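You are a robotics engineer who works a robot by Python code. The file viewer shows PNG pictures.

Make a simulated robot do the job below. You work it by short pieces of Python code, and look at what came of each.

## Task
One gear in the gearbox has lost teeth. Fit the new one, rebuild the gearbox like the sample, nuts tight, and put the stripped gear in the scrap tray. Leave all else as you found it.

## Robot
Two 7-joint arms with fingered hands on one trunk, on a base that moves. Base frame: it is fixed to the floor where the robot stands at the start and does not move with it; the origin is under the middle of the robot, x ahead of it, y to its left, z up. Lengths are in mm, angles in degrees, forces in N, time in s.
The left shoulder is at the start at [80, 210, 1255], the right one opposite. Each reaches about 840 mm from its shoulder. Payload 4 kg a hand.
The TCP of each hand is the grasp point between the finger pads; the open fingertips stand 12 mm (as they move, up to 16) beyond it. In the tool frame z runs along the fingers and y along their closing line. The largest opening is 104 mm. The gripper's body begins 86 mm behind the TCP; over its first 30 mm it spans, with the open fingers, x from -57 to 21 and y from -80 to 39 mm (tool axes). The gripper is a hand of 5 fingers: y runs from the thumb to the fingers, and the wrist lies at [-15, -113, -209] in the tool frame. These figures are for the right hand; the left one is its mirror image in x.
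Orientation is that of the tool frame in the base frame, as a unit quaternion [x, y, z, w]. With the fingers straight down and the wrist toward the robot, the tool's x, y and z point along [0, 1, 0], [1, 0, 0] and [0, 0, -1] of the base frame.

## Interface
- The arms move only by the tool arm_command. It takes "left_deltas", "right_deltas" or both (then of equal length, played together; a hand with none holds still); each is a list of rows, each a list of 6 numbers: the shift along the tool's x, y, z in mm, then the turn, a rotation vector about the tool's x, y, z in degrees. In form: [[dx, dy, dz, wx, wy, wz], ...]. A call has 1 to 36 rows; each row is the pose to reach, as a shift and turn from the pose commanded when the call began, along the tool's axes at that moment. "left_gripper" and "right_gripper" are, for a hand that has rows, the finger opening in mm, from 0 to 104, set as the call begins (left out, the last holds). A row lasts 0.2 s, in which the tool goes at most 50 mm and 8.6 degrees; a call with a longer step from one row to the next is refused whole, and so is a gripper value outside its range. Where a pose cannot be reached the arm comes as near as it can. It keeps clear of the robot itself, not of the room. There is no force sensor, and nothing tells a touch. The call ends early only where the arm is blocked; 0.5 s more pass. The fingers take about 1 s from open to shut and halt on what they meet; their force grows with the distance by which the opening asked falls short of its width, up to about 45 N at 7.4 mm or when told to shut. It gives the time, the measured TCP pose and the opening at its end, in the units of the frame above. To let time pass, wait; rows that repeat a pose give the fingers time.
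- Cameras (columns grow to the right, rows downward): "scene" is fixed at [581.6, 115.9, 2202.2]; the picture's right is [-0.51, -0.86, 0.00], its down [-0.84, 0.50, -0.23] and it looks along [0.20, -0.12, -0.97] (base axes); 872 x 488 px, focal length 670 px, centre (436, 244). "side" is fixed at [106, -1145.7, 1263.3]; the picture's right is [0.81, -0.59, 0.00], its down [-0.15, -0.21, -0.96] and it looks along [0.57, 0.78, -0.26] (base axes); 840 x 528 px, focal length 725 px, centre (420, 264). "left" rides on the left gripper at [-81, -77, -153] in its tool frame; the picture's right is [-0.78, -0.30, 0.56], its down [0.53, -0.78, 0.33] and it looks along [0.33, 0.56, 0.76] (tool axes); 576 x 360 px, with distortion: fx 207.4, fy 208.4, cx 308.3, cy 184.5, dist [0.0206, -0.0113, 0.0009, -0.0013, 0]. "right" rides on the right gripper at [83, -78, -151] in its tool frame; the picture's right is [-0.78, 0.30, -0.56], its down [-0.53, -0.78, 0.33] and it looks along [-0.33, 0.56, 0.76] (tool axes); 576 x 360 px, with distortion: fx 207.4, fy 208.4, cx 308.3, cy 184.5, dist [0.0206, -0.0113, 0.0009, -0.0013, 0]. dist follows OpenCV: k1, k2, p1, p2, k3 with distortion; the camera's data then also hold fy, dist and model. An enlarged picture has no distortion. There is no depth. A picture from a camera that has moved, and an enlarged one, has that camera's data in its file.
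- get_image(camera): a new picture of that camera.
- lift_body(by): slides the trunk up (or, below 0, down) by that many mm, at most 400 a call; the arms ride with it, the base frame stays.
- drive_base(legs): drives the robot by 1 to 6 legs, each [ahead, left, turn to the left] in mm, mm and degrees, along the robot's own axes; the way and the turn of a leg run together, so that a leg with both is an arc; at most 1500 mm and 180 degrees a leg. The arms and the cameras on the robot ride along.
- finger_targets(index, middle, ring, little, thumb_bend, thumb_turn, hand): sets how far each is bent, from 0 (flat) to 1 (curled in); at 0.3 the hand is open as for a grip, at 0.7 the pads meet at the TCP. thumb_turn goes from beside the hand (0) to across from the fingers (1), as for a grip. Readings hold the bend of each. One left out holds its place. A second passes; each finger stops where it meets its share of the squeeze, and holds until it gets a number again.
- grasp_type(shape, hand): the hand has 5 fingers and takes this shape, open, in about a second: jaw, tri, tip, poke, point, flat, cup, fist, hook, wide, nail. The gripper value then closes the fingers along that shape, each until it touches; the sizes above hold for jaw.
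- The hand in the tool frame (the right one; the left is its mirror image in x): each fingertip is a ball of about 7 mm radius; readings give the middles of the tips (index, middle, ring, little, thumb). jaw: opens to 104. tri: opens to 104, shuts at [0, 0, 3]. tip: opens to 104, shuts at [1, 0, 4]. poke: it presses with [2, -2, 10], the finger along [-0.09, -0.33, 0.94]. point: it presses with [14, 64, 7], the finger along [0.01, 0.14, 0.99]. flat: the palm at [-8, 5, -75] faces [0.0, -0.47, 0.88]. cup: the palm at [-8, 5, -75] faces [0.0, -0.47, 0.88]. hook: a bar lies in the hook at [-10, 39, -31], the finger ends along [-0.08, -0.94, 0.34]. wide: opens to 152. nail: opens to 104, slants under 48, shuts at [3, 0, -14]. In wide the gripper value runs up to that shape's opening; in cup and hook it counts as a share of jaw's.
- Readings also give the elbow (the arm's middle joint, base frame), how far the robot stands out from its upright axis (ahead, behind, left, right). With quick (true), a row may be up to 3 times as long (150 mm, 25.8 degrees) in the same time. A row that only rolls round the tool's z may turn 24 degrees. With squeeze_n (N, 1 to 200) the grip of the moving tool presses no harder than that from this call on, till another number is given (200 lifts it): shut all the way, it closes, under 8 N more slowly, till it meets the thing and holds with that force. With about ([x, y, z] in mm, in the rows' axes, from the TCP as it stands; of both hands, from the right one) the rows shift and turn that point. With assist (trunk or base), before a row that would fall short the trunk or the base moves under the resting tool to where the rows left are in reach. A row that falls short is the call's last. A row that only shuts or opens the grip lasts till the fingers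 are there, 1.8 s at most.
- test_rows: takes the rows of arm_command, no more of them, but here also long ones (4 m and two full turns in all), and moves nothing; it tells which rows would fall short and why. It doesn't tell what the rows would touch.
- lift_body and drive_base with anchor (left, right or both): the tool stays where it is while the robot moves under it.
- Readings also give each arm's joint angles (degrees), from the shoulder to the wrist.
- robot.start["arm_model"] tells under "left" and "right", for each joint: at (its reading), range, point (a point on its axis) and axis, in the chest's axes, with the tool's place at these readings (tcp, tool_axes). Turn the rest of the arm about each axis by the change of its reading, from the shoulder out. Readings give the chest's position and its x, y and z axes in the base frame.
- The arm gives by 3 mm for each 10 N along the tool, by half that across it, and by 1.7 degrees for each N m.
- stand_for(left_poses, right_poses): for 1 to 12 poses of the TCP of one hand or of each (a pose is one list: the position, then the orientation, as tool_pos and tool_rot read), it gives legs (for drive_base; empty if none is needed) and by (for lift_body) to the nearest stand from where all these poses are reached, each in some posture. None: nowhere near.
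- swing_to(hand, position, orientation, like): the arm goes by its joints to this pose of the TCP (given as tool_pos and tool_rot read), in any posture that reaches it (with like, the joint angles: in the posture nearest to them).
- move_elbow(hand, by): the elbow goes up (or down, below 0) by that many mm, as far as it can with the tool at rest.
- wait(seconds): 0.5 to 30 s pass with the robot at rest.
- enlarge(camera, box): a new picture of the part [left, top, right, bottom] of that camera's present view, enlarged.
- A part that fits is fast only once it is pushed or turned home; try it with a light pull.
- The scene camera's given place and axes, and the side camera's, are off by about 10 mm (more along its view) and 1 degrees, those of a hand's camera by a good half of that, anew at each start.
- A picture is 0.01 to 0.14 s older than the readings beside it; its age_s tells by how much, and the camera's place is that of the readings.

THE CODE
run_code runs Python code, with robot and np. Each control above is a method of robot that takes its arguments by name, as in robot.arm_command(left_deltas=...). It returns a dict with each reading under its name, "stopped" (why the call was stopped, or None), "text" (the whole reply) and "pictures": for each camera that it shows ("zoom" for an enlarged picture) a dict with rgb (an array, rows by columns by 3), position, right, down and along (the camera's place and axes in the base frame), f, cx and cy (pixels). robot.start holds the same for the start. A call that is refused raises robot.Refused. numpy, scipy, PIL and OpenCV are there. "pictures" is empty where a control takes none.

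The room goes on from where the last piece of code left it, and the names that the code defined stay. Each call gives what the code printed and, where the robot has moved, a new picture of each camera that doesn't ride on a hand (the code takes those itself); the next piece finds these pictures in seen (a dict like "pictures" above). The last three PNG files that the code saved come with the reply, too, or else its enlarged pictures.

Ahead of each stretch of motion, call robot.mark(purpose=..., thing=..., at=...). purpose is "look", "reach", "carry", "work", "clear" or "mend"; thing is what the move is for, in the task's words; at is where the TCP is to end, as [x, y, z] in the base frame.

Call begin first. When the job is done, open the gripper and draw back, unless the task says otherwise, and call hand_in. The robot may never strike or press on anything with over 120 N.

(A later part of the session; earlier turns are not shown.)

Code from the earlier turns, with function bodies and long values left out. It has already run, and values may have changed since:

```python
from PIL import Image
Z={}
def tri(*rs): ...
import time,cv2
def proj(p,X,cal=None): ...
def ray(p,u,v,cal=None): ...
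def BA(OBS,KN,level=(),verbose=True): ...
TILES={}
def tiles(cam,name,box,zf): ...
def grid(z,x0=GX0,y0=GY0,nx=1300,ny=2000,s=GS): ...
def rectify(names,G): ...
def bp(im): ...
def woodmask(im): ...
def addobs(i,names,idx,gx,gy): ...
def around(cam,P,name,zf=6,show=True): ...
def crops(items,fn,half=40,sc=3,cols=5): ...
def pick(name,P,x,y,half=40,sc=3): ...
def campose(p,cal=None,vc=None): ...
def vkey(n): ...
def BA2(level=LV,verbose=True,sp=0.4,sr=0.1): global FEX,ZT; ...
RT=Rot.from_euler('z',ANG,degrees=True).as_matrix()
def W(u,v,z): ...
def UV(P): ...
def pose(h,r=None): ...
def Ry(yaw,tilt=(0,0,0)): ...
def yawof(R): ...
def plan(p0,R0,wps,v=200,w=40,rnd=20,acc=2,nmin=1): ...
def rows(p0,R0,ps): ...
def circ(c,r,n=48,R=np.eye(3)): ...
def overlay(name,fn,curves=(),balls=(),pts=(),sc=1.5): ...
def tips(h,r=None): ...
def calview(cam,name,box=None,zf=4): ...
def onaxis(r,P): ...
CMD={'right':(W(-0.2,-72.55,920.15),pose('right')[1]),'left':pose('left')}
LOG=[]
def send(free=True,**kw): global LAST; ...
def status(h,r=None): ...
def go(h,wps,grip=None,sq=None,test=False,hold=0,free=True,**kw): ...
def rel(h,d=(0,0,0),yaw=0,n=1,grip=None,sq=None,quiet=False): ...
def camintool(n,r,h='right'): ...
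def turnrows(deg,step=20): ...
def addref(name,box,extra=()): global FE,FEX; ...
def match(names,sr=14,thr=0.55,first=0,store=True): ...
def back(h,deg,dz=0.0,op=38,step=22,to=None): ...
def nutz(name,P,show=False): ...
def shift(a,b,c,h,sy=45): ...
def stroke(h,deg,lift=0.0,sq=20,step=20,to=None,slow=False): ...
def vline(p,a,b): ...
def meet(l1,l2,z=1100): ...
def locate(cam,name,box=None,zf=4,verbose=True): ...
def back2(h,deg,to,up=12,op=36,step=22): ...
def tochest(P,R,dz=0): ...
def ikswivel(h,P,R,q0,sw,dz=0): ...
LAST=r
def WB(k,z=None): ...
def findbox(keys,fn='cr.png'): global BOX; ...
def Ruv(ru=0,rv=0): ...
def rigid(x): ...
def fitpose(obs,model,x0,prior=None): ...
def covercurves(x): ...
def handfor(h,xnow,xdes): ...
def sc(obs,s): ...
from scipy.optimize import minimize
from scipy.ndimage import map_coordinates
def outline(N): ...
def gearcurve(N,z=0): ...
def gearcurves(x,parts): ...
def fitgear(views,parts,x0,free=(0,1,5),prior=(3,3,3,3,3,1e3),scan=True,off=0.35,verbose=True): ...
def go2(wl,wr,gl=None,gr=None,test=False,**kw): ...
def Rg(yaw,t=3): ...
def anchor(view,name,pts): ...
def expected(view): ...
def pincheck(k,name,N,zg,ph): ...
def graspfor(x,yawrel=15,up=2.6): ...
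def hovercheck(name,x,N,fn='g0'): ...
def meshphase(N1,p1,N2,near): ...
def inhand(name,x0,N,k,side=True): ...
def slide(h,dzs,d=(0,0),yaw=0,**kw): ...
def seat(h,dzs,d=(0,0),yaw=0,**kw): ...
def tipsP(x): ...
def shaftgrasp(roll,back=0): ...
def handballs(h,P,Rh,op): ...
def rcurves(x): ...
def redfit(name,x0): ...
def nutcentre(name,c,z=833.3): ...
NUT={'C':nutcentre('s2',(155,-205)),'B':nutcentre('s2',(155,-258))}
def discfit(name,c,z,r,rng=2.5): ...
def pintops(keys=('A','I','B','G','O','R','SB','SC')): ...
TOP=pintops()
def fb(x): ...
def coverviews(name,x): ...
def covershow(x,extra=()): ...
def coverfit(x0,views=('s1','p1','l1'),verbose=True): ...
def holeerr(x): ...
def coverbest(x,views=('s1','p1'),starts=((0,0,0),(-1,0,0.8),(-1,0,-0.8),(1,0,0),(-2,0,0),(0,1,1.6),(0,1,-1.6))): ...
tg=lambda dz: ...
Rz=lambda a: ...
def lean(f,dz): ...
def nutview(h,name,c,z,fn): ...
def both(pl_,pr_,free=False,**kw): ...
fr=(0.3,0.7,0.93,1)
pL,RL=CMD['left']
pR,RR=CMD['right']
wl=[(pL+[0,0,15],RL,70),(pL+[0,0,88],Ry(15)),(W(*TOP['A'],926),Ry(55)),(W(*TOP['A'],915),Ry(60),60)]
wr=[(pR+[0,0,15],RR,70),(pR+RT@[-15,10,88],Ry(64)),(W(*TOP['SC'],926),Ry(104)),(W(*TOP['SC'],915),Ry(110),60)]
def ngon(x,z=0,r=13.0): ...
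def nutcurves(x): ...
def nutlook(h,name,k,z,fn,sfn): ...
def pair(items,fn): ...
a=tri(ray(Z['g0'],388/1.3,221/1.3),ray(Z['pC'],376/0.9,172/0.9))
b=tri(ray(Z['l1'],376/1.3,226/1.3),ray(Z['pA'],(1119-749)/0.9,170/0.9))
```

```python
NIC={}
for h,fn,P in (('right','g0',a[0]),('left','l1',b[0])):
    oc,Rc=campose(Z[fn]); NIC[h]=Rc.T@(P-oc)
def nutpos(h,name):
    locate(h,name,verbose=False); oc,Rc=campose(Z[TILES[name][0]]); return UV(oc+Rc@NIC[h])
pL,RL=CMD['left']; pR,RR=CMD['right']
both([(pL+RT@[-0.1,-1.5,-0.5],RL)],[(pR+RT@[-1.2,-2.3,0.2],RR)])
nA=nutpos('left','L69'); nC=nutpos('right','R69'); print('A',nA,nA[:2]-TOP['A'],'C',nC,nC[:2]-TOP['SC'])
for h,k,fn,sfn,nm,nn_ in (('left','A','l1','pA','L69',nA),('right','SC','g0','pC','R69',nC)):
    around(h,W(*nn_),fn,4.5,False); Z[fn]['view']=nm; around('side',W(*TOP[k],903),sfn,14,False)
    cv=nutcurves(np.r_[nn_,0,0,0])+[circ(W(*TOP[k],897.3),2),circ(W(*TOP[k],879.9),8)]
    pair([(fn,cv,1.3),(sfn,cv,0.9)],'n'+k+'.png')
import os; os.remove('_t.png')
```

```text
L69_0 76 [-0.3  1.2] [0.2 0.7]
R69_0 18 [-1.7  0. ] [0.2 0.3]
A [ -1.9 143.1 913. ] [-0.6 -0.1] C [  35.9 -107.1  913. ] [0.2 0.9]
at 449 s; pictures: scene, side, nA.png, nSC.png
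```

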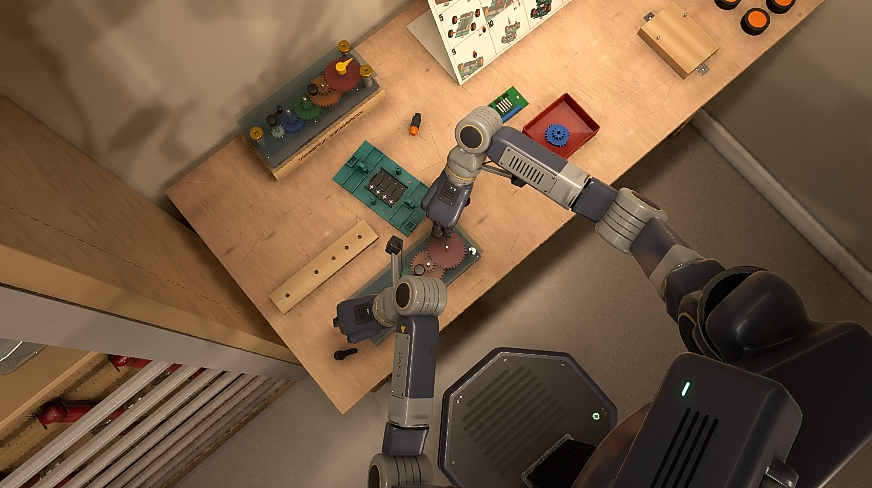

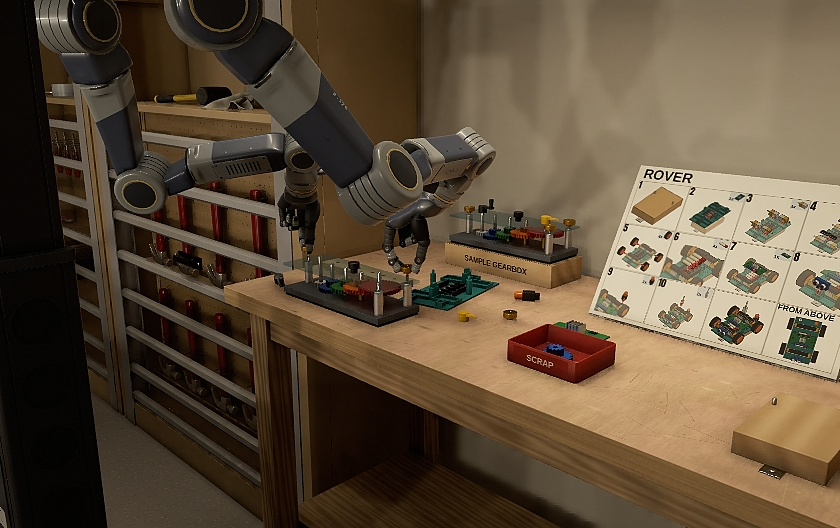

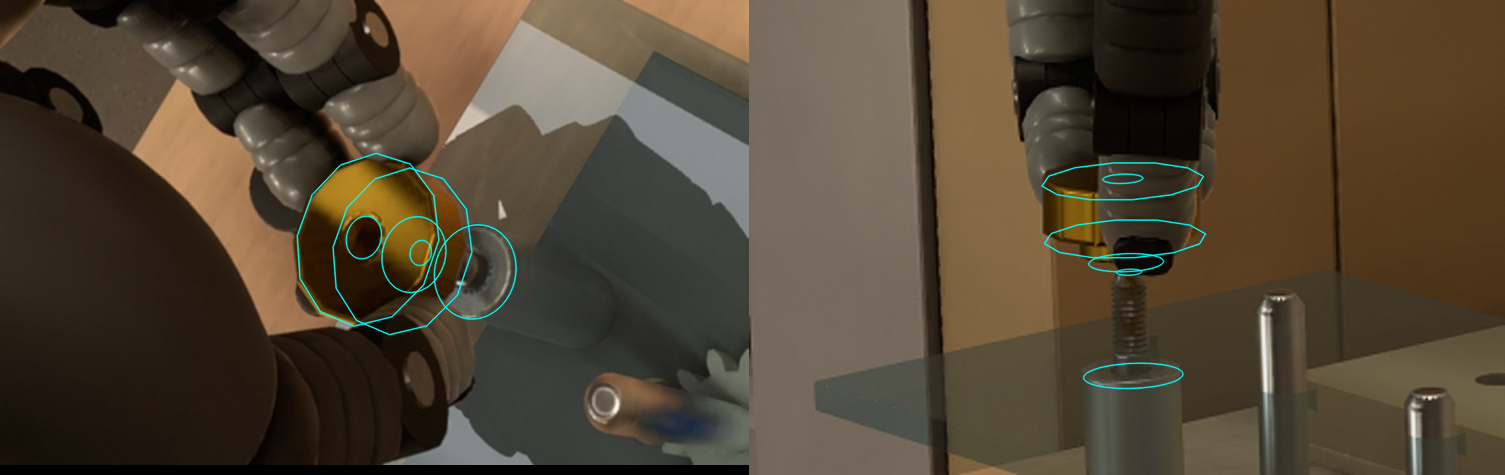

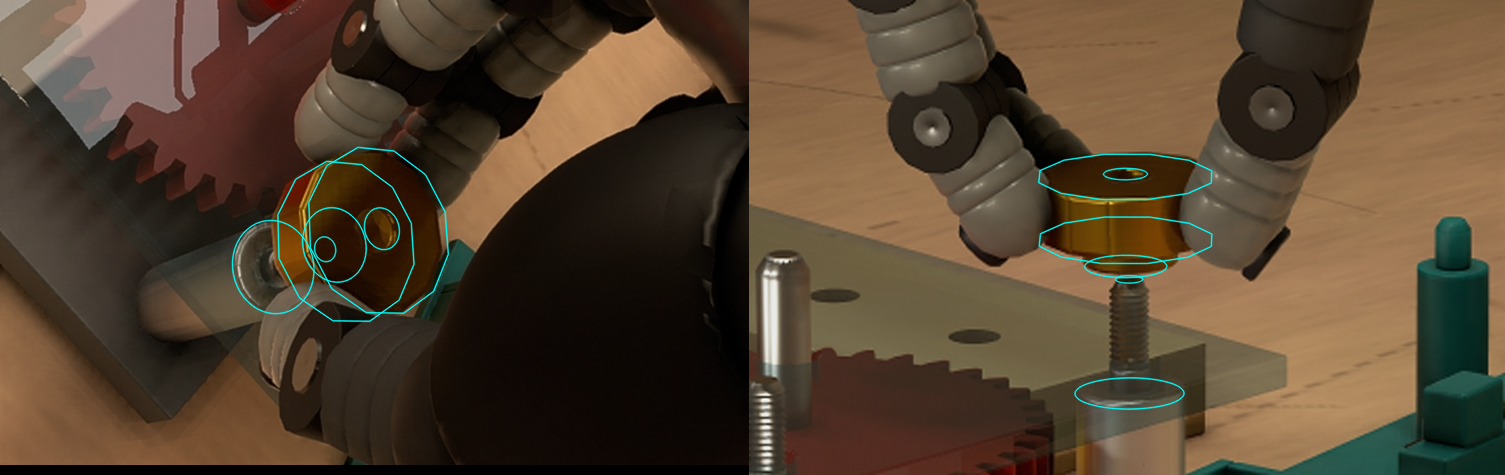

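```python
pL,RL=CMD['left']; pR,RR=CMD['right']; dz=(-1.2,-3,-5.5,-8,-10)
both([(pL+RT@[0.4,0,z*1.03],RL) for z in dz],[(pR+RT@[-0.1,-0.4,z],RR) for z in dz]); status('left'); status('right')
def nutshow(tag,items=(('left','A','l1','pA'),('right','SC','g0','pC')),z=None):
    for h,k,fn,sfn in items:
        nm=h[0].upper()+tag; n_=nutpos(h,nm); print(k,'if still fixed in the hand',n_,n_[:2]-TOP[k])
        zz=n_[2] if z is None else z
        around(h,W(*TOP[k],zz),fn,4.5,False); Z[fn]['view']=nm; around('side',W(*TOP[k],895),sfn,16,False)
        cv=nutcurves(np.r_[TOP[k],zz,0,0,0])[::2]+[circ(W(*TOP[k],879.9),8)]
        pair([(fn,cv,1.3),(sfn,cv,0.9)],'n'+k+'.png')
    os.remove('_t.png')
nutshow('70')
```

```text
left t 450.3 cmd [ -0.5 141.8 904.4] 60.0 err [ 0.5 -0.6  0.3] [-0.1  0.  -0.1] w 18.0 stopped None
   tips [-7.9, 16.2, 3.9] [7.7, 16.2, 5.3] [0.1, -17.2, 3.2] q [19.7, 25.4, -64.2, 85.7, -14.2, -104.4, 97.9] elbow [-276.6  264.8 1061.3] chestz 1334.8
right t 450.3 cmd [  34.2 -110.8  905.1] 110.0 err [ 0.2  0.9 -1.4] [-0.3 -0.2 -0.2] w 20.5 stopped None
   tips [9.4, 15.6, 4.0] [-9.3, 18.0, 4.0] [-0.5, -18.2, 2.7] q [21.8, 45.1, -49.3, 53.2, 69.2, -90.0, -95.5] elbow [-202.1 -302.  1113. ] chestz 1334.8
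L70_0 61 [0.3 0.5] [0.2 0.4]
A if still fixed in the hand [ -1.9 142.6 902.1] [-0.6 -0.5]
R70_0 15 [-2.5  1.1] [0.3 0.3]
SC if still fixed in the hand [  36.3 -106.7  902.5] [0.6 1.3]
at 450 s; pictures: scene, side, nA.png, nSC.png
```

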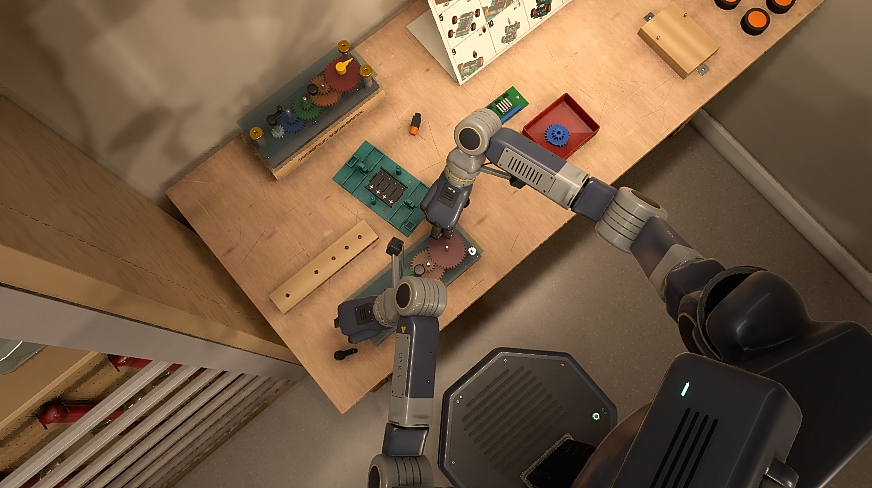

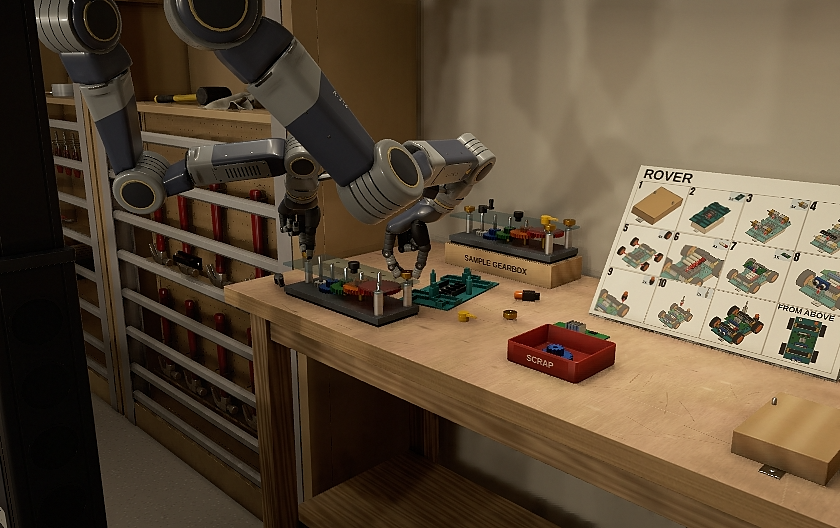

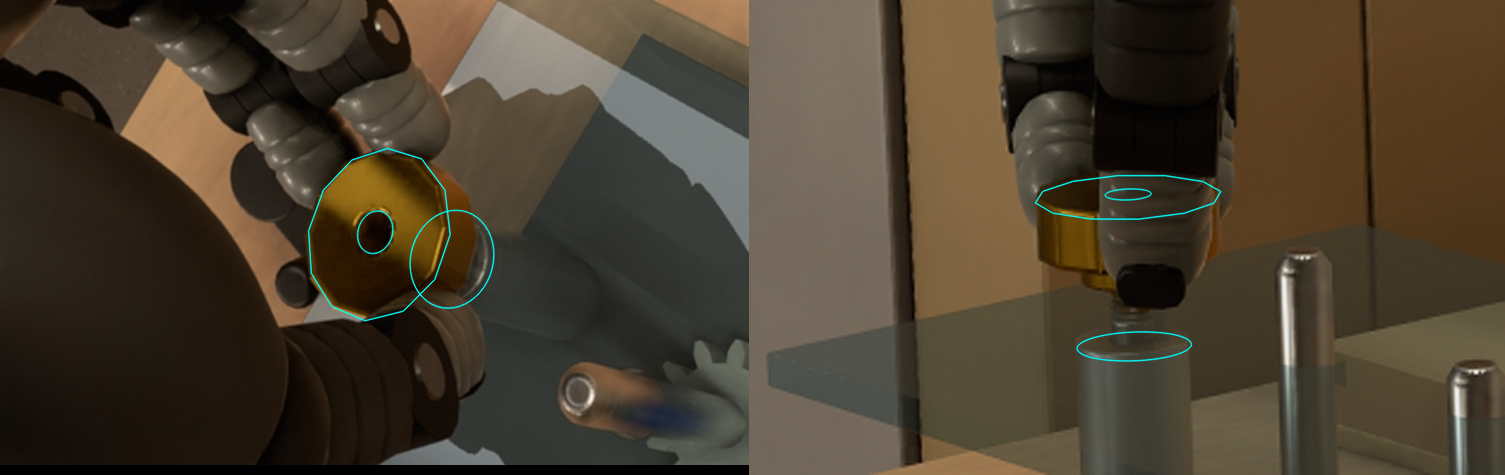

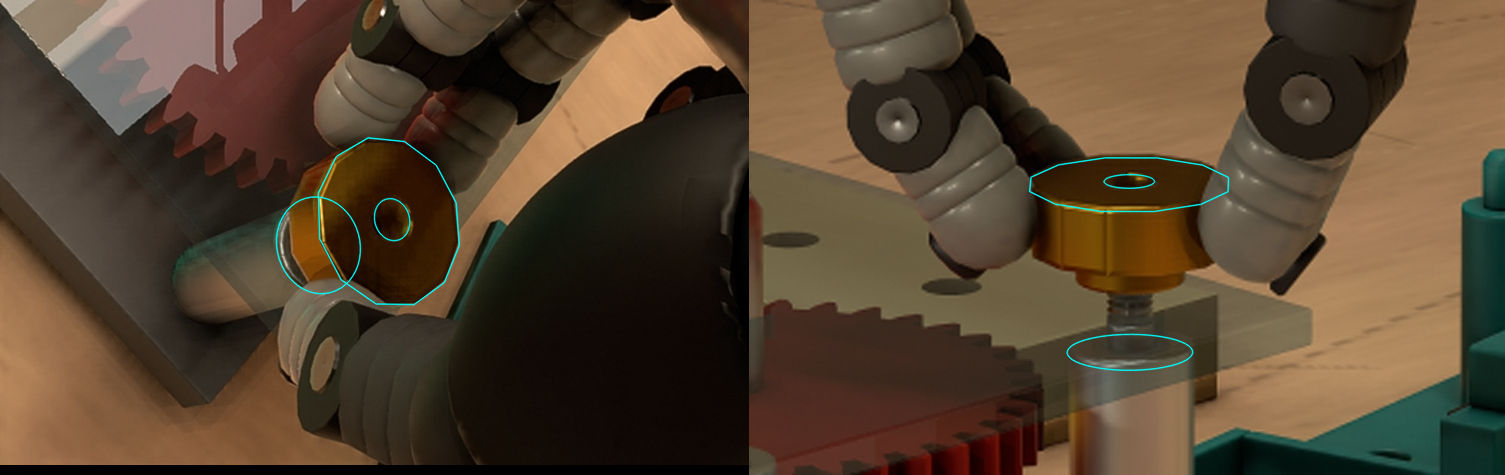

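```python
for l in LOG:
    p=UV(l[2]); 
    for k in ('A','SB','SC'):
        if np.linalg.norm(p[:2]-TOP[k])<7 and p[2]<912 and l[1]<300: print(k,l[0],l[1],p,UV(l[3]))
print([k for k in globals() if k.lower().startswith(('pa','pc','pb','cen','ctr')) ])
for h,fn in (('left','l1'),('right','g0')):
    p=Z[fn]; pm,Rm=pose(h,LAST); oc,Rc=campose(p,vc={}); print(h,'nut in tool',Rm.T@(oc+Rc@NIC[h]-pm))
```

```text
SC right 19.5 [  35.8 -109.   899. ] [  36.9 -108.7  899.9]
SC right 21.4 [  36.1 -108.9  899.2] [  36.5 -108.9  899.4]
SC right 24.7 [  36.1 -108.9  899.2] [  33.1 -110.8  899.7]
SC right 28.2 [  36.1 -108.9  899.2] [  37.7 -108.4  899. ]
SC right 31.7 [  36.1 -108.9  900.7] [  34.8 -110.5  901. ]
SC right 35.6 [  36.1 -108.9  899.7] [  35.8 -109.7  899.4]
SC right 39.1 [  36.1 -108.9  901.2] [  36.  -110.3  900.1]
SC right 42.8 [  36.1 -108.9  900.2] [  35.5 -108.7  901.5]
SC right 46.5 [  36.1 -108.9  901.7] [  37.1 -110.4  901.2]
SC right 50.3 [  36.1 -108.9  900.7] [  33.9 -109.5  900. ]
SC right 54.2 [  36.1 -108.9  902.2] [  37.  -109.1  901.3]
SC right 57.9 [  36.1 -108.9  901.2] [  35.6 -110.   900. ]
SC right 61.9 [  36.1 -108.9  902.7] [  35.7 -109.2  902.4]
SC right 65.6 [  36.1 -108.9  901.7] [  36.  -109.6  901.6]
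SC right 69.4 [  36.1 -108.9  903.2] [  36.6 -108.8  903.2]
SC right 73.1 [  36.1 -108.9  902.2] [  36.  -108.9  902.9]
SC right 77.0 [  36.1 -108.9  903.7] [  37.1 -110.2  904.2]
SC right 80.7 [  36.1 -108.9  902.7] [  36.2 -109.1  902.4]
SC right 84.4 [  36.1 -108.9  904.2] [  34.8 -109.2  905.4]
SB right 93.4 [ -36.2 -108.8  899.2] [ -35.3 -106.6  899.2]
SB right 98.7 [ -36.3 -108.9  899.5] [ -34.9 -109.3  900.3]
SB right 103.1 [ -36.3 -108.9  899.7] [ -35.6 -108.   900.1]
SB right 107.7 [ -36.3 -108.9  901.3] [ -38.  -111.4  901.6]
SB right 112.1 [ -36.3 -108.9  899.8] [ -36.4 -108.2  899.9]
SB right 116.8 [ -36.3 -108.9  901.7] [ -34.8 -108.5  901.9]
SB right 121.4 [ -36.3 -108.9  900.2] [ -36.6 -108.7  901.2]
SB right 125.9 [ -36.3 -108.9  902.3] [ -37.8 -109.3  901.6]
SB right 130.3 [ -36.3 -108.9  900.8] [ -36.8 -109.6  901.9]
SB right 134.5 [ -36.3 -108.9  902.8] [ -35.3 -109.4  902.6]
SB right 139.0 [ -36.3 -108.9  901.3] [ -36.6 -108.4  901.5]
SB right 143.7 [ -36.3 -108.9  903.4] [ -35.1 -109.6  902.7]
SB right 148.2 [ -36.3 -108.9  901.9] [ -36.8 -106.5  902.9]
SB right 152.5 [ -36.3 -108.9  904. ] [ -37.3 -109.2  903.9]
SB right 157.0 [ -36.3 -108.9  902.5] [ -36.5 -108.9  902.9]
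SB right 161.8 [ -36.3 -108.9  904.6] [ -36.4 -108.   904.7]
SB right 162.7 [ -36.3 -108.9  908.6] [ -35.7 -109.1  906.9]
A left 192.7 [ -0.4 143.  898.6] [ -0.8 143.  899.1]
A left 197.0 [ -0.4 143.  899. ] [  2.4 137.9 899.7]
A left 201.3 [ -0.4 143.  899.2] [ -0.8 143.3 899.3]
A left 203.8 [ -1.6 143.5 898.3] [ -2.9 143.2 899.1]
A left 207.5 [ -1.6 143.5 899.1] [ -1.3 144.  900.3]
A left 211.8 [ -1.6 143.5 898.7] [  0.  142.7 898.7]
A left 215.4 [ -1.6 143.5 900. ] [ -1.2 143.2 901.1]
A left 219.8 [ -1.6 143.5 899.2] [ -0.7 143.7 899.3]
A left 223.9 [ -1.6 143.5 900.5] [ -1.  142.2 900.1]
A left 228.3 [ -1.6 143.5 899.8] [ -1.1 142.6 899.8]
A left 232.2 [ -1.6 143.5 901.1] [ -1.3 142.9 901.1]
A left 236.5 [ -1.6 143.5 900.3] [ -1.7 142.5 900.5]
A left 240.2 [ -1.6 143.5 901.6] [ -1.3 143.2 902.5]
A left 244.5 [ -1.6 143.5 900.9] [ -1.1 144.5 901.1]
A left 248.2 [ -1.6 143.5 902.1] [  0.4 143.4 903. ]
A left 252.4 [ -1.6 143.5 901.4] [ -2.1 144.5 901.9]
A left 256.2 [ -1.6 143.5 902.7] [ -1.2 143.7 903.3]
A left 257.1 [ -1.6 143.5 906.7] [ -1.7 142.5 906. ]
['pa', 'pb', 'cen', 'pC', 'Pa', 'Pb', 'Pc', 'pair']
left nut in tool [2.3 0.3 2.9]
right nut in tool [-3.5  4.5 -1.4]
at 450 s; pictures: none, as the robot has not moved
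```

```python
def turn_n(deg,n):
    wt=np.ones(n); wt[0]=wt[-1]=0.5; return [float(a) for a in np.cumsum(wt)/wt.sum()*deg]
def rowsfor(h,seq):
    """seq: (world shift, yaw turn) from the present command"""
    p,R=CMD[h]; return [[float(v) for v in np.round(R.T@np.array(d,float),3)]+[0.0,0.0,-round(float(a),3)] for d,a in seq]
def strokeseq(h,deg,to,n,wait=True):
    d=to-CMD[h][0]; z=np.zeros(3)
    return ([(z,0)] if wait else [])+[(d,0)]+[(d,a) for a in turn_n(deg,n)]
def backseq(h,deg,to,n,up=0):
    d=to-CMD[h][0]; z=np.zeros(3)
    if not up: return [(z,0),(d,0)]+[(d,a) for a in turn_n(deg,n+2)]
    top=d+[0,0,up]; s=np.sign(deg)
    return [(z,0),(top*0.8,0),(top,s*7)]+[(top,s*7+a) for a in np.linspace(0,deg-s*14,n)[1:]]+[(d+[0,0,up*0.5],deg),(d,deg)]
def yawto(h,y): return y-yawof(CMD[h][1])
for h in ('left','right'): CMD[h]=(CMD[h][0],CMD[h][1]); print(h,(CMD[h][1][:,2]@RT).round(4))
YL=(60,-135); YR=(115,-80)
a=dict(left_deltas=rowsfor('left',strokeseq('left',yawto('left',YL[1]),W(*TOP['A'],903.4),10,False)),right_deltas=rowsfor('right',strokeseq('right',yawto('right',YR[1]),W(TOP['SC'][0]-0.5,TOP['SC'][1]-1.2,904.0),10,False)))
print(robot.test_rows(**a)['text'][:400])
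Z['pA0']=Z['pA']; Z['pC0']=Z['pC']
```

```text
left [ 0.  0. -1.]
right [-0.  0. -1.]
every row is in reach
left fingertips at the last pose, as now bent (base frame): [[759.0, 132.0, 899.0], [771.0, 122.0, 899.0], [799.0, 131.0, 961.0], [808.0, 125.0, 967.0], [785.0, 155.0, 900.0]]
right fingertips at the last pose, as now bent (base frame): [[862.0, -115.0, 899.0], [846.0, -123.0, 899.0], [823.0, -104.0, 961.0], [812.0, -106.0, 967.0], [843.0, -86.0, 900.0]]
at 450 s; pictures: scene, side
```

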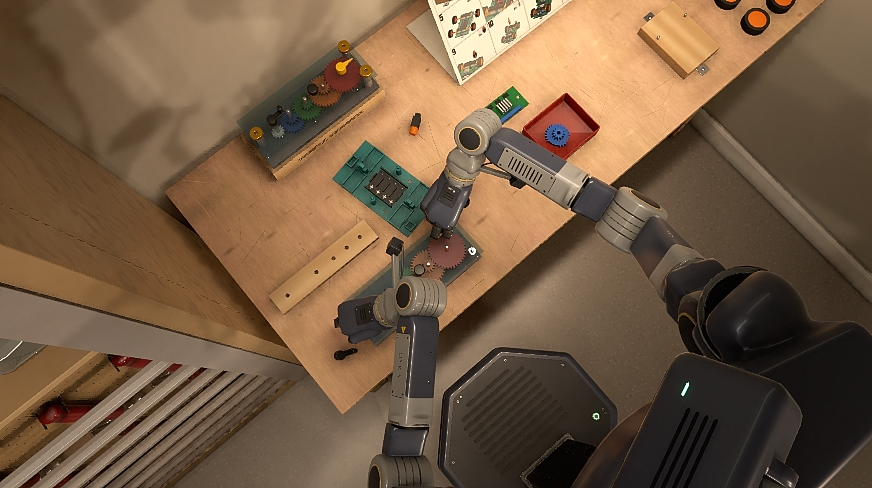

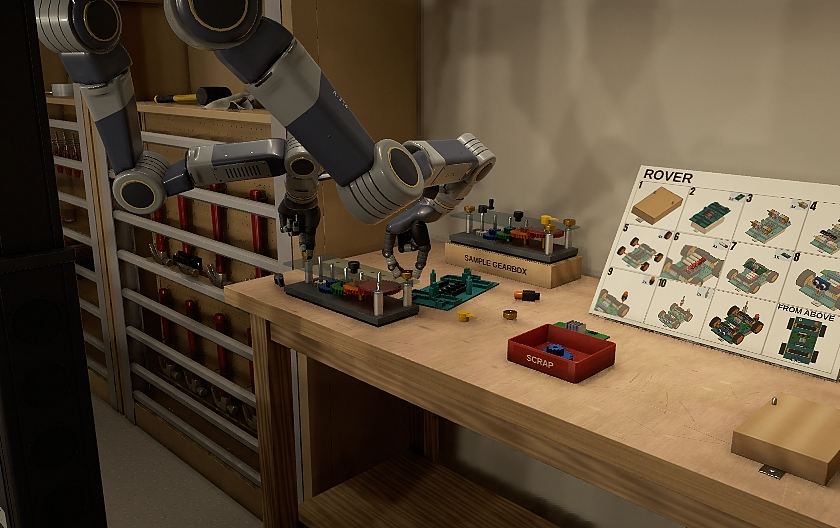

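```python
robot.mark(purpose='work',thing='nuts: screw down',at=[float(v) for v in W(*TOP['SC'],899.5)])
send(free=False,**a); status('left'); status('right')
def back_both(zl,zr):
    a=dict(left_deltas=rowsfor('left',backseq('left',yawto('left',YL[0]),W(*TOP['A'],zl),9,up=11)),right_deltas=rowsfor('right',backseq('right',yawto('right',YR[0]),W(TOP['SC'][0]-0.5,TOP['SC'][1]-1.2,zr),9)))
    return a
a=back_both(903.0,903.2); print(len(a['left_deltas']),len(a['right_deltas']),robot.test_rows(**a)['text'][:200])
send(free=False,left_gripper=35,right_gripper=35,**a); status('left'); status('right')
nutshow('71',z=902.0)
```

```text
left t 453.9 cmd [ -1.3 143.2 903.4] -135.0 err [-0.1  0.1 -0.7] [ 0.2 -0.1  0.2] w 17.9 stopped None
   tips [-8.2, 16.4, 5.0] [7.7, 16.2, 5.3] [-1.0, -18.6, 3.3] q [30.2, 62.1, -90.8, 53.1, 102.1, -86.8, -114.5] elbow [-165.9  359.6 1196.5] chestz 1333.9
right t 453.9 cmd [  35.2 -109.2  904. ] -80.0 err [ 0.4  2.1 -1. ] [-0.5 -0.2 -0.1] w 19.0 stopped None
   tips [9.3, 17.5, 4.6] [-8.9, 16.8, 3.7] [1.7, -16.5, 3.1] q [-11.5, 34.6, -31.7, 62.8, -16.8, -109.7, 112.4] elbow [-232.8 -191.1 1080.8] chestz 1333.9
13 13 every row is in reach
left fingertips at the last pose, as now bent (base frame): [[789.0, 152.0, 898.0], [773.0, 159.0, 899.0], [749.0, 143.0, 960.0], [738.0, 146.0, 967.0], [769.0, 122.0, 900.0]]
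ri
left t 458.7 cmd [ -1.3 143.2 903. ] 60.0 err [-0.   1.2 -1.1] [ 0.2 -0.4 -0.1] w 35.1 stopped None
   tips [-10.0, 24.9, 3.8] [8.1, 24.5, 3.8] [-0.2, -26.1, 3.4] q [21.1, 25.1, -65.6, 86.1, -14.4, -104.0, 98.2] elbow [-278.6  266.7 1057.7] chestz 1335.0
right t 458.7 cmd [  35.2 -109.2  903.2] 115.0 err [-0.4  0.6 -0.5] [-0.1 -0.1 -0.1] w 34.7 stopped None
   tips [8.4, 24.0, 4.1] [-8.8, 25.0, 3.4] [-0.5, -24.7, 3.3] q [20.1, 47.4, -51.1, 49.8, 71.5, -91.2, -99.8] elbow [-193.2 -301.9 1118.8] chestz 1335.0
L71_0 62 [-0.6  0.6] [0.2 0.5]
A if still fixed in the hand [ -3.6 144.2 899.8] [-2.3  1. ]
R71_0 15 [-1.5 -0. ] [0.  0.2]
SC if still fixed in the hand [  36.2 -104.5  901.2] [0.5 3.5]
at 459 s; pictures: scene, side, nA.png, nSC.png
```

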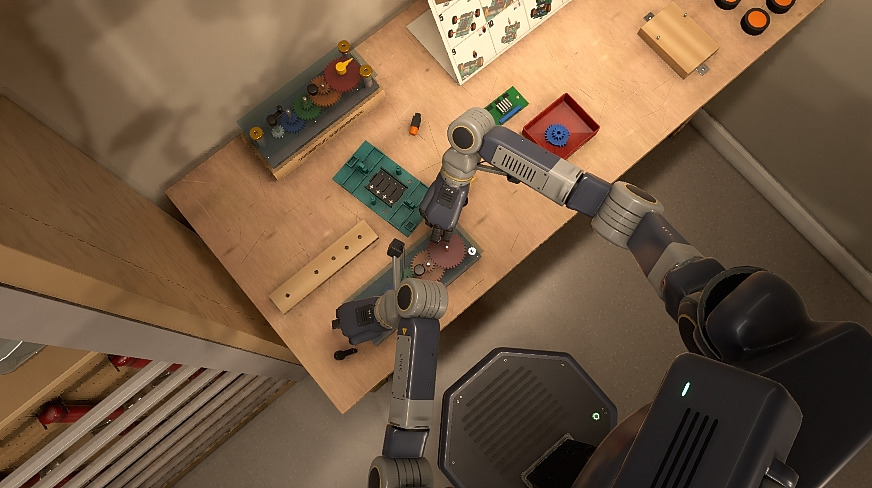

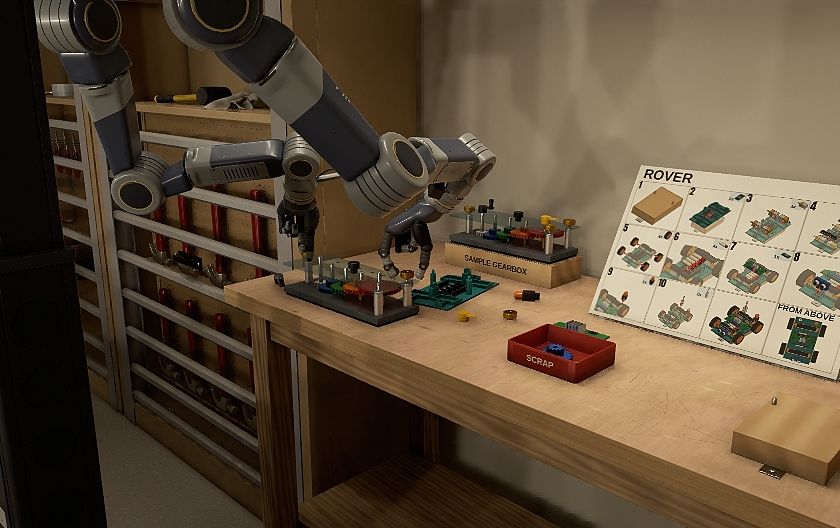

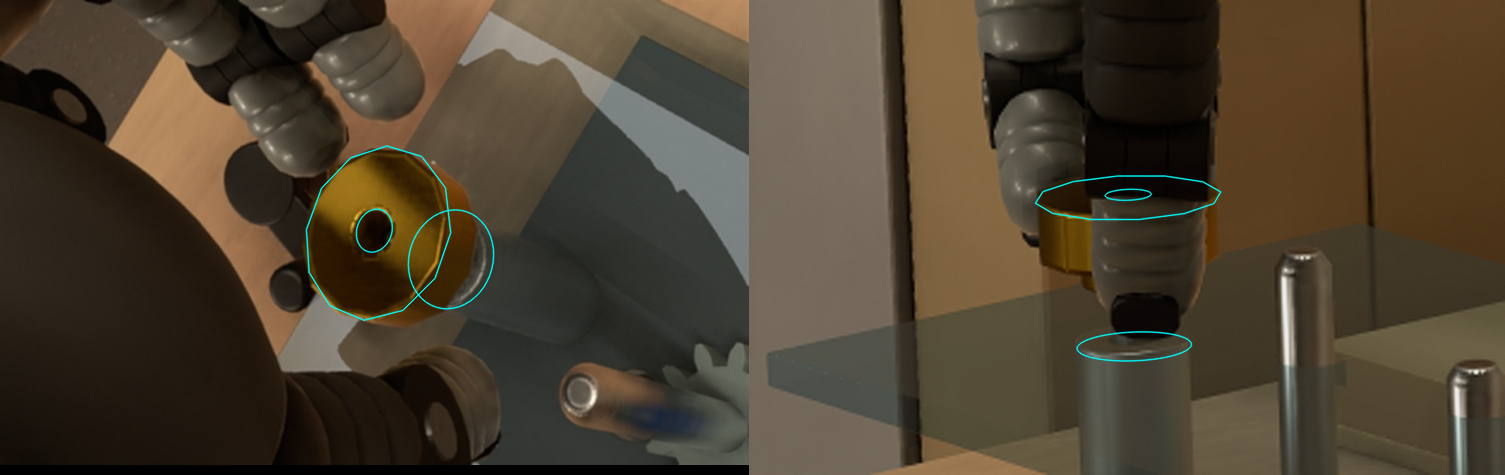

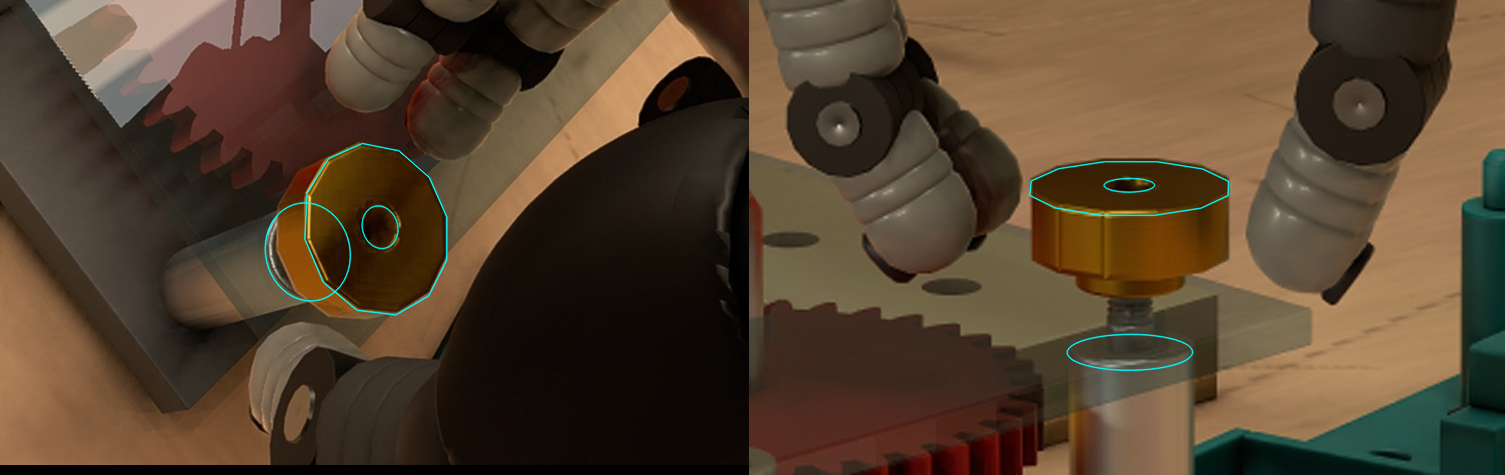

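```python
def nutheight(name,k,z0,side='left'):
    """height of the nut's top from the lower edge of its head in a side picture"""
    p=Z[name]; im=cv2.GaussianBlur(p['rgb'].astype(np.float32),(0,0),0.7); g=(im[...,0]-im[...,2])/(im[...,0]+im[...,2]+10)
    d=UV(np.array(p['position']))[:2]-TOP[k]; a0=np.arctan2(d[1],d[0]); an=a0+np.radians(np.linspace(-62,-38,14) if side=='left' else np.r_[np.linspace(-62,-38,10),np.linspace(38,62,10)])
    zs=np.arange(z0-2,z0+2,0.05); sc=[]
    for z in zs:
        f=lambda dz:(lambda uv:map_coordinates(g,[uv[:,1]-.5,uv[:,0]-.5],order=1))(proj(p,np.array([W(TOP[k][0]+12.8*np.cos(t),TOP[k][1]+12.8*np.sin(t),z-10+dz) for t in an])))
        sc.append((f(0.3)-f(-0.3)).mean())
    return round(float(zs[np.argmax(sc)]),2)
def nutphase(name,k,z):
    p=Z[name]; f=np.log(cv2.GaussianBlur(p['rgb'].astype(np.float32),(0,0),0.8)+8)
    t=np.linspace(0,1,8,endpoint=False)[:,None]; a=np.radians(np.arange(13)*30); V=np.c_[np.cos(a),np.sin(a),0*a]
    P=np.vstack([V[i]*(1-t)+V[i+1]*t for i in range(12)]); 
    def sc(x):
        o,R=rigid([x[0],x[1],z-0.3,0,0,x[2]]); s=[np.stack([map_coordinates(f[...,c],[uv[:,1]-.5,uv[:,0]-.5],order=1) for c in range(3)],1) for uv in (proj(p,o+(P*(12.9+e))@R.T) for e in (-0.2,0.2))]
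        return -np.tanh(np.linalg.norm(s[0]-s[1],axis=1)/0.4).mean()
    c=min(([TOP[k][0]+u,TOP[k][1]+v,ph] for u in (-.6,-.3,0,.3,.6) for v in (-.6,-.3,0,.3,.6) for ph in range(0,30,3)),key=sc)
    s=minimize(sc,c,method='Nelder-Mead',options=dict(initial_simplex=np.array(c)+np.array([[0,0,0],[.2,0,0],[0,.2,0],[0,0,2]]))); return round(s.x[2]%30,1)
print('before',nutheight('pA0','A',902),nutheight('pC0','SC',902),'now',nutheight('pA','A',902),nutheight('pC','SC',902))
CC=np.array([TOP['SC'][0]-0.5,TOP['SC'][1]-2.0]); CA=TOP['A']+[0.5,-0.4]
def cycle(zA,zC,sq=20):
    a=dict(left_deltas=rowsfor('left',strokeseq('left',yawto('left',YL[1]),CMD['left'][0]-[0,0,0.3],10)),right_deltas=rowsfor('right',strokeseq('right',yawto('right',YR[1]),CMD['right'][0]-[0,0,0.3],10)))
    for k in a: del a[k][1]
    for k in a: a[k][0]=a[k][1][:3]+[0,0,0]
    r=send(free=False,left_gripper=0,right_gripper=0,squeeze_n=sq,**a); e=(r['left_err'],r['right_err'])
    print('  stroke',r['time_s'],r['stopped'],'L',e[0][0],e[0][1][2].round(1),r['left_gripper_width'],'R',e[1][0],e[1][1][2].round(1),r['right_gripper_width'])
    a=dict(left_deltas=rowsfor('left',backseq('left',yawto('left',YL[0]),W(*CA,zA),9,up=11)),right_deltas=rowsfor('right',backseq('right',yawto('right',YR[0]),W(*CC,zC),9)))
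    r=send(free=False,left_gripper=35,right_gripper=35,**a); return r
def measure(hA,hC):
    around('side',W(*TOP['A'],895),'pA',16,False); around('side',W(*TOP['SC'],895),'pC',16,False)
    return nutheight('pA','A',hA),nutheight('pC','SC',hC)
hA,hC=measure(902,902); HH=[(hA,hC)]
for i in range(3):
    r=cycle(max(hA-0.54+1.3,899.8),max(hC-0.54+1.3,899.8))
    hA,hC=measure(hA-0.5,hC-0.5); HH.append((hA,hC)); print(hA,hC)
    if r['stopped'] or abs(HH[-2][0]-hA-0.54)>0.35 or abs(HH[-2][1]-hC-0.54)>0.35: break
nutshow('72',z=hC)
```

```text
before 903.75 903.8 now 903.35 903.25
  stroke 462.6 None L [ 1.2  0.8 -0.4] -0.0 18.5 R [ 1.3  1.9 -0.8] -0.2 16.6
902.8 902.7
  stroke 470.3 None L [-0.8  1.9 -1.7] -0.2 15.8 R [-0.1  1.  -0.5] -0.2 17.3
902.3 902.15
  stroke 478.4 None L [ 1.4  0.5 -0.3] 0.2 18.4 R [ 0.8  2.2 -1.8] 0.3 16.6
901.75 901.6
L72_0 62 [-0.   0.1] [0.2 0.4]
A if still fixed in the hand [ -2.9 143.6 901. ] [-1.6  0.5]
R72_0 12 [-1.8  0. ] [0.2 0.4]
SC if still fixed in the hand [  36.7 -106.2  901.2] [1.  1.8]
at 483 s; pictures: scene, side, nA.png, nSC.png
```

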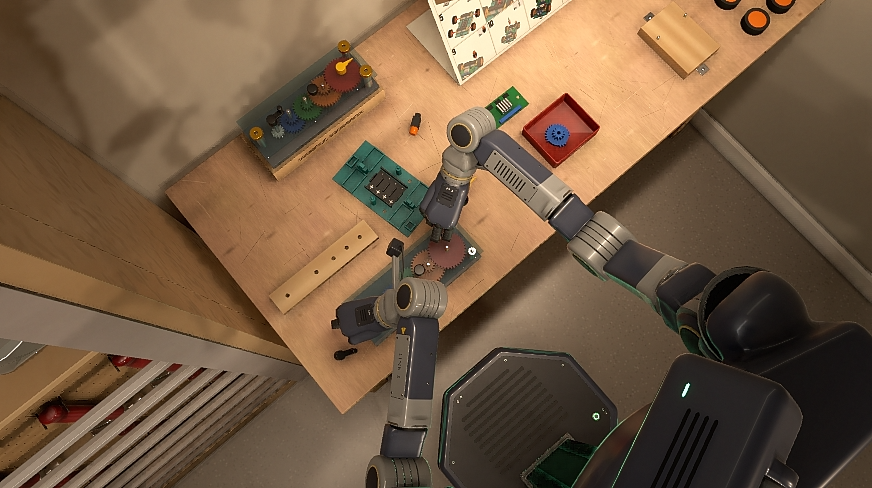

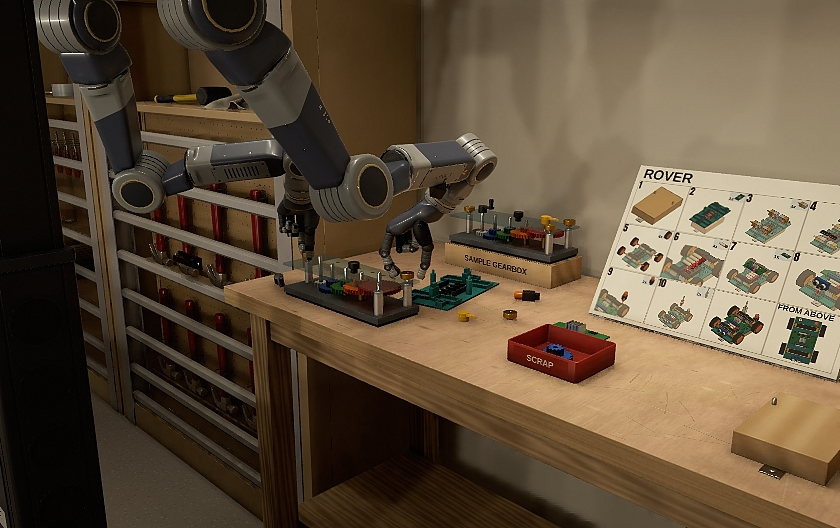

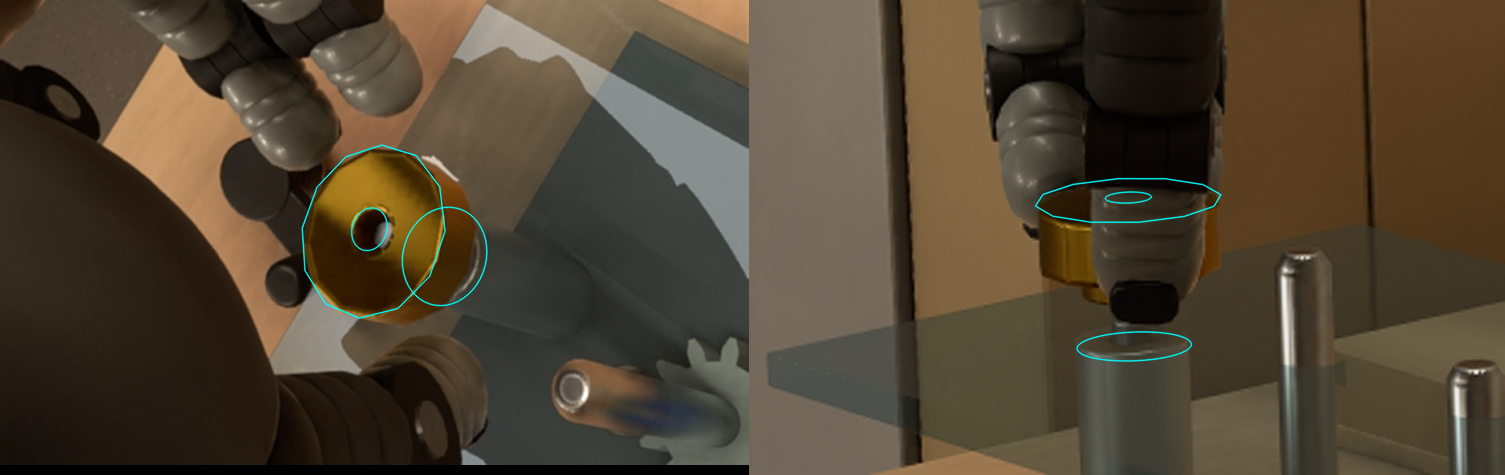

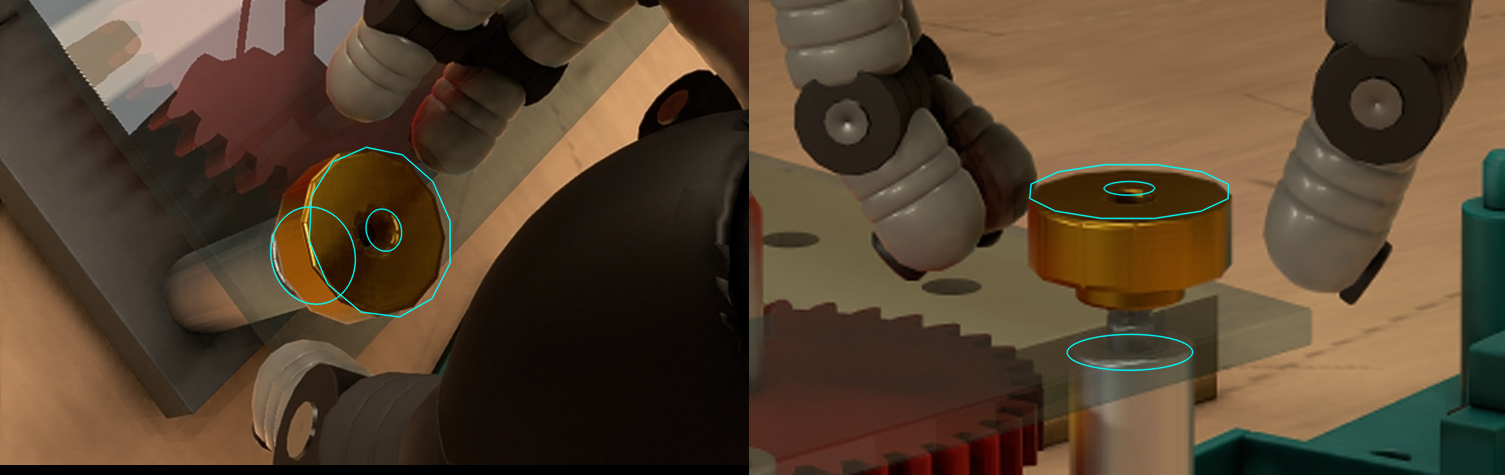

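```python
for i,(k,p) in enumerate(Z.items()):
    if i>90: break
    if p['cam']=='side' and p['f']>3000:
        out=[]
        for s in ('A','SB','SC'):
            u,v=proj(p,W(*TOP[s],893))
            if 60<u<780 and 60<v<470: out.append((s,nutheight(k,s,900)))
        if out: print(i,k,round(p['f']),out)
```

```text
3 d1 5471 [('A', 900.15)]
4 d2 4506 [('SB', 899.75), ('SC', 899.95)]
6 d3 9374 [('SB', 899.75), ('SC', 899.8)]
58 SD1_0 3613 [('SB', 899.75), ('SC', 899.9)]
59 SD1_1 3613 [('SC', 899.9)]
at 483 s; pictures: none, as the robot has not moved
```

```python
for i in range(3):
    r=cycle(max(hA-0.54+0.5,900.2),max(hC-0.54+0.3,900.0),sq=20 if i<2 else 25)
    hA,hC=measure(hA-0.5,hC-0.5); HH.append((hA,hC)); print(hA,hC)
    if r['stopped'] or abs(HH[-2][0]-hA-0.54)>0.35 or abs(HH[-2][1]-hC-0.54)>0.35: break
nutshow('73',z=hC-1.2)
PH=[(nutphase('l1','A',hA-1.2),nutphase('g0','SC',hC-1.2))]; print(PH)
```

```text
stroke 486.0 None L [-2.9  1.  -1.3] -0.2 18.0 R [0.8 2.4 0.9] -0.0 16.8
901.2 901.1
  stroke 494.2 None L [ 0.5  2.  -1. ] -0.1 17.8 R [1.6 2.3 0.2] -0.5 15.8
900.65 900.55
  stroke 503.4 None L [-0.6  2.1  0.2] -0.1 17.3 R [ 0.2  0.6 -2.3] 0.1 16.7
900.15 900.05
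L73_0 57 [-1.3  1.4] [0.2 0.3]
A if still fixed in the hand [ -3.2 144.5 897.9] [-1.9  1.4]
R73_0 14 [-2.  -0.4] [0.  0.2]
SC if still fixed in the hand [  36.3 -104.6  898.1] [0.6 3.4]
[(np.float64(2.3), np.float64(10.0))]
at 508 s; pictures: scene, side, nA.png, nSC.png
```

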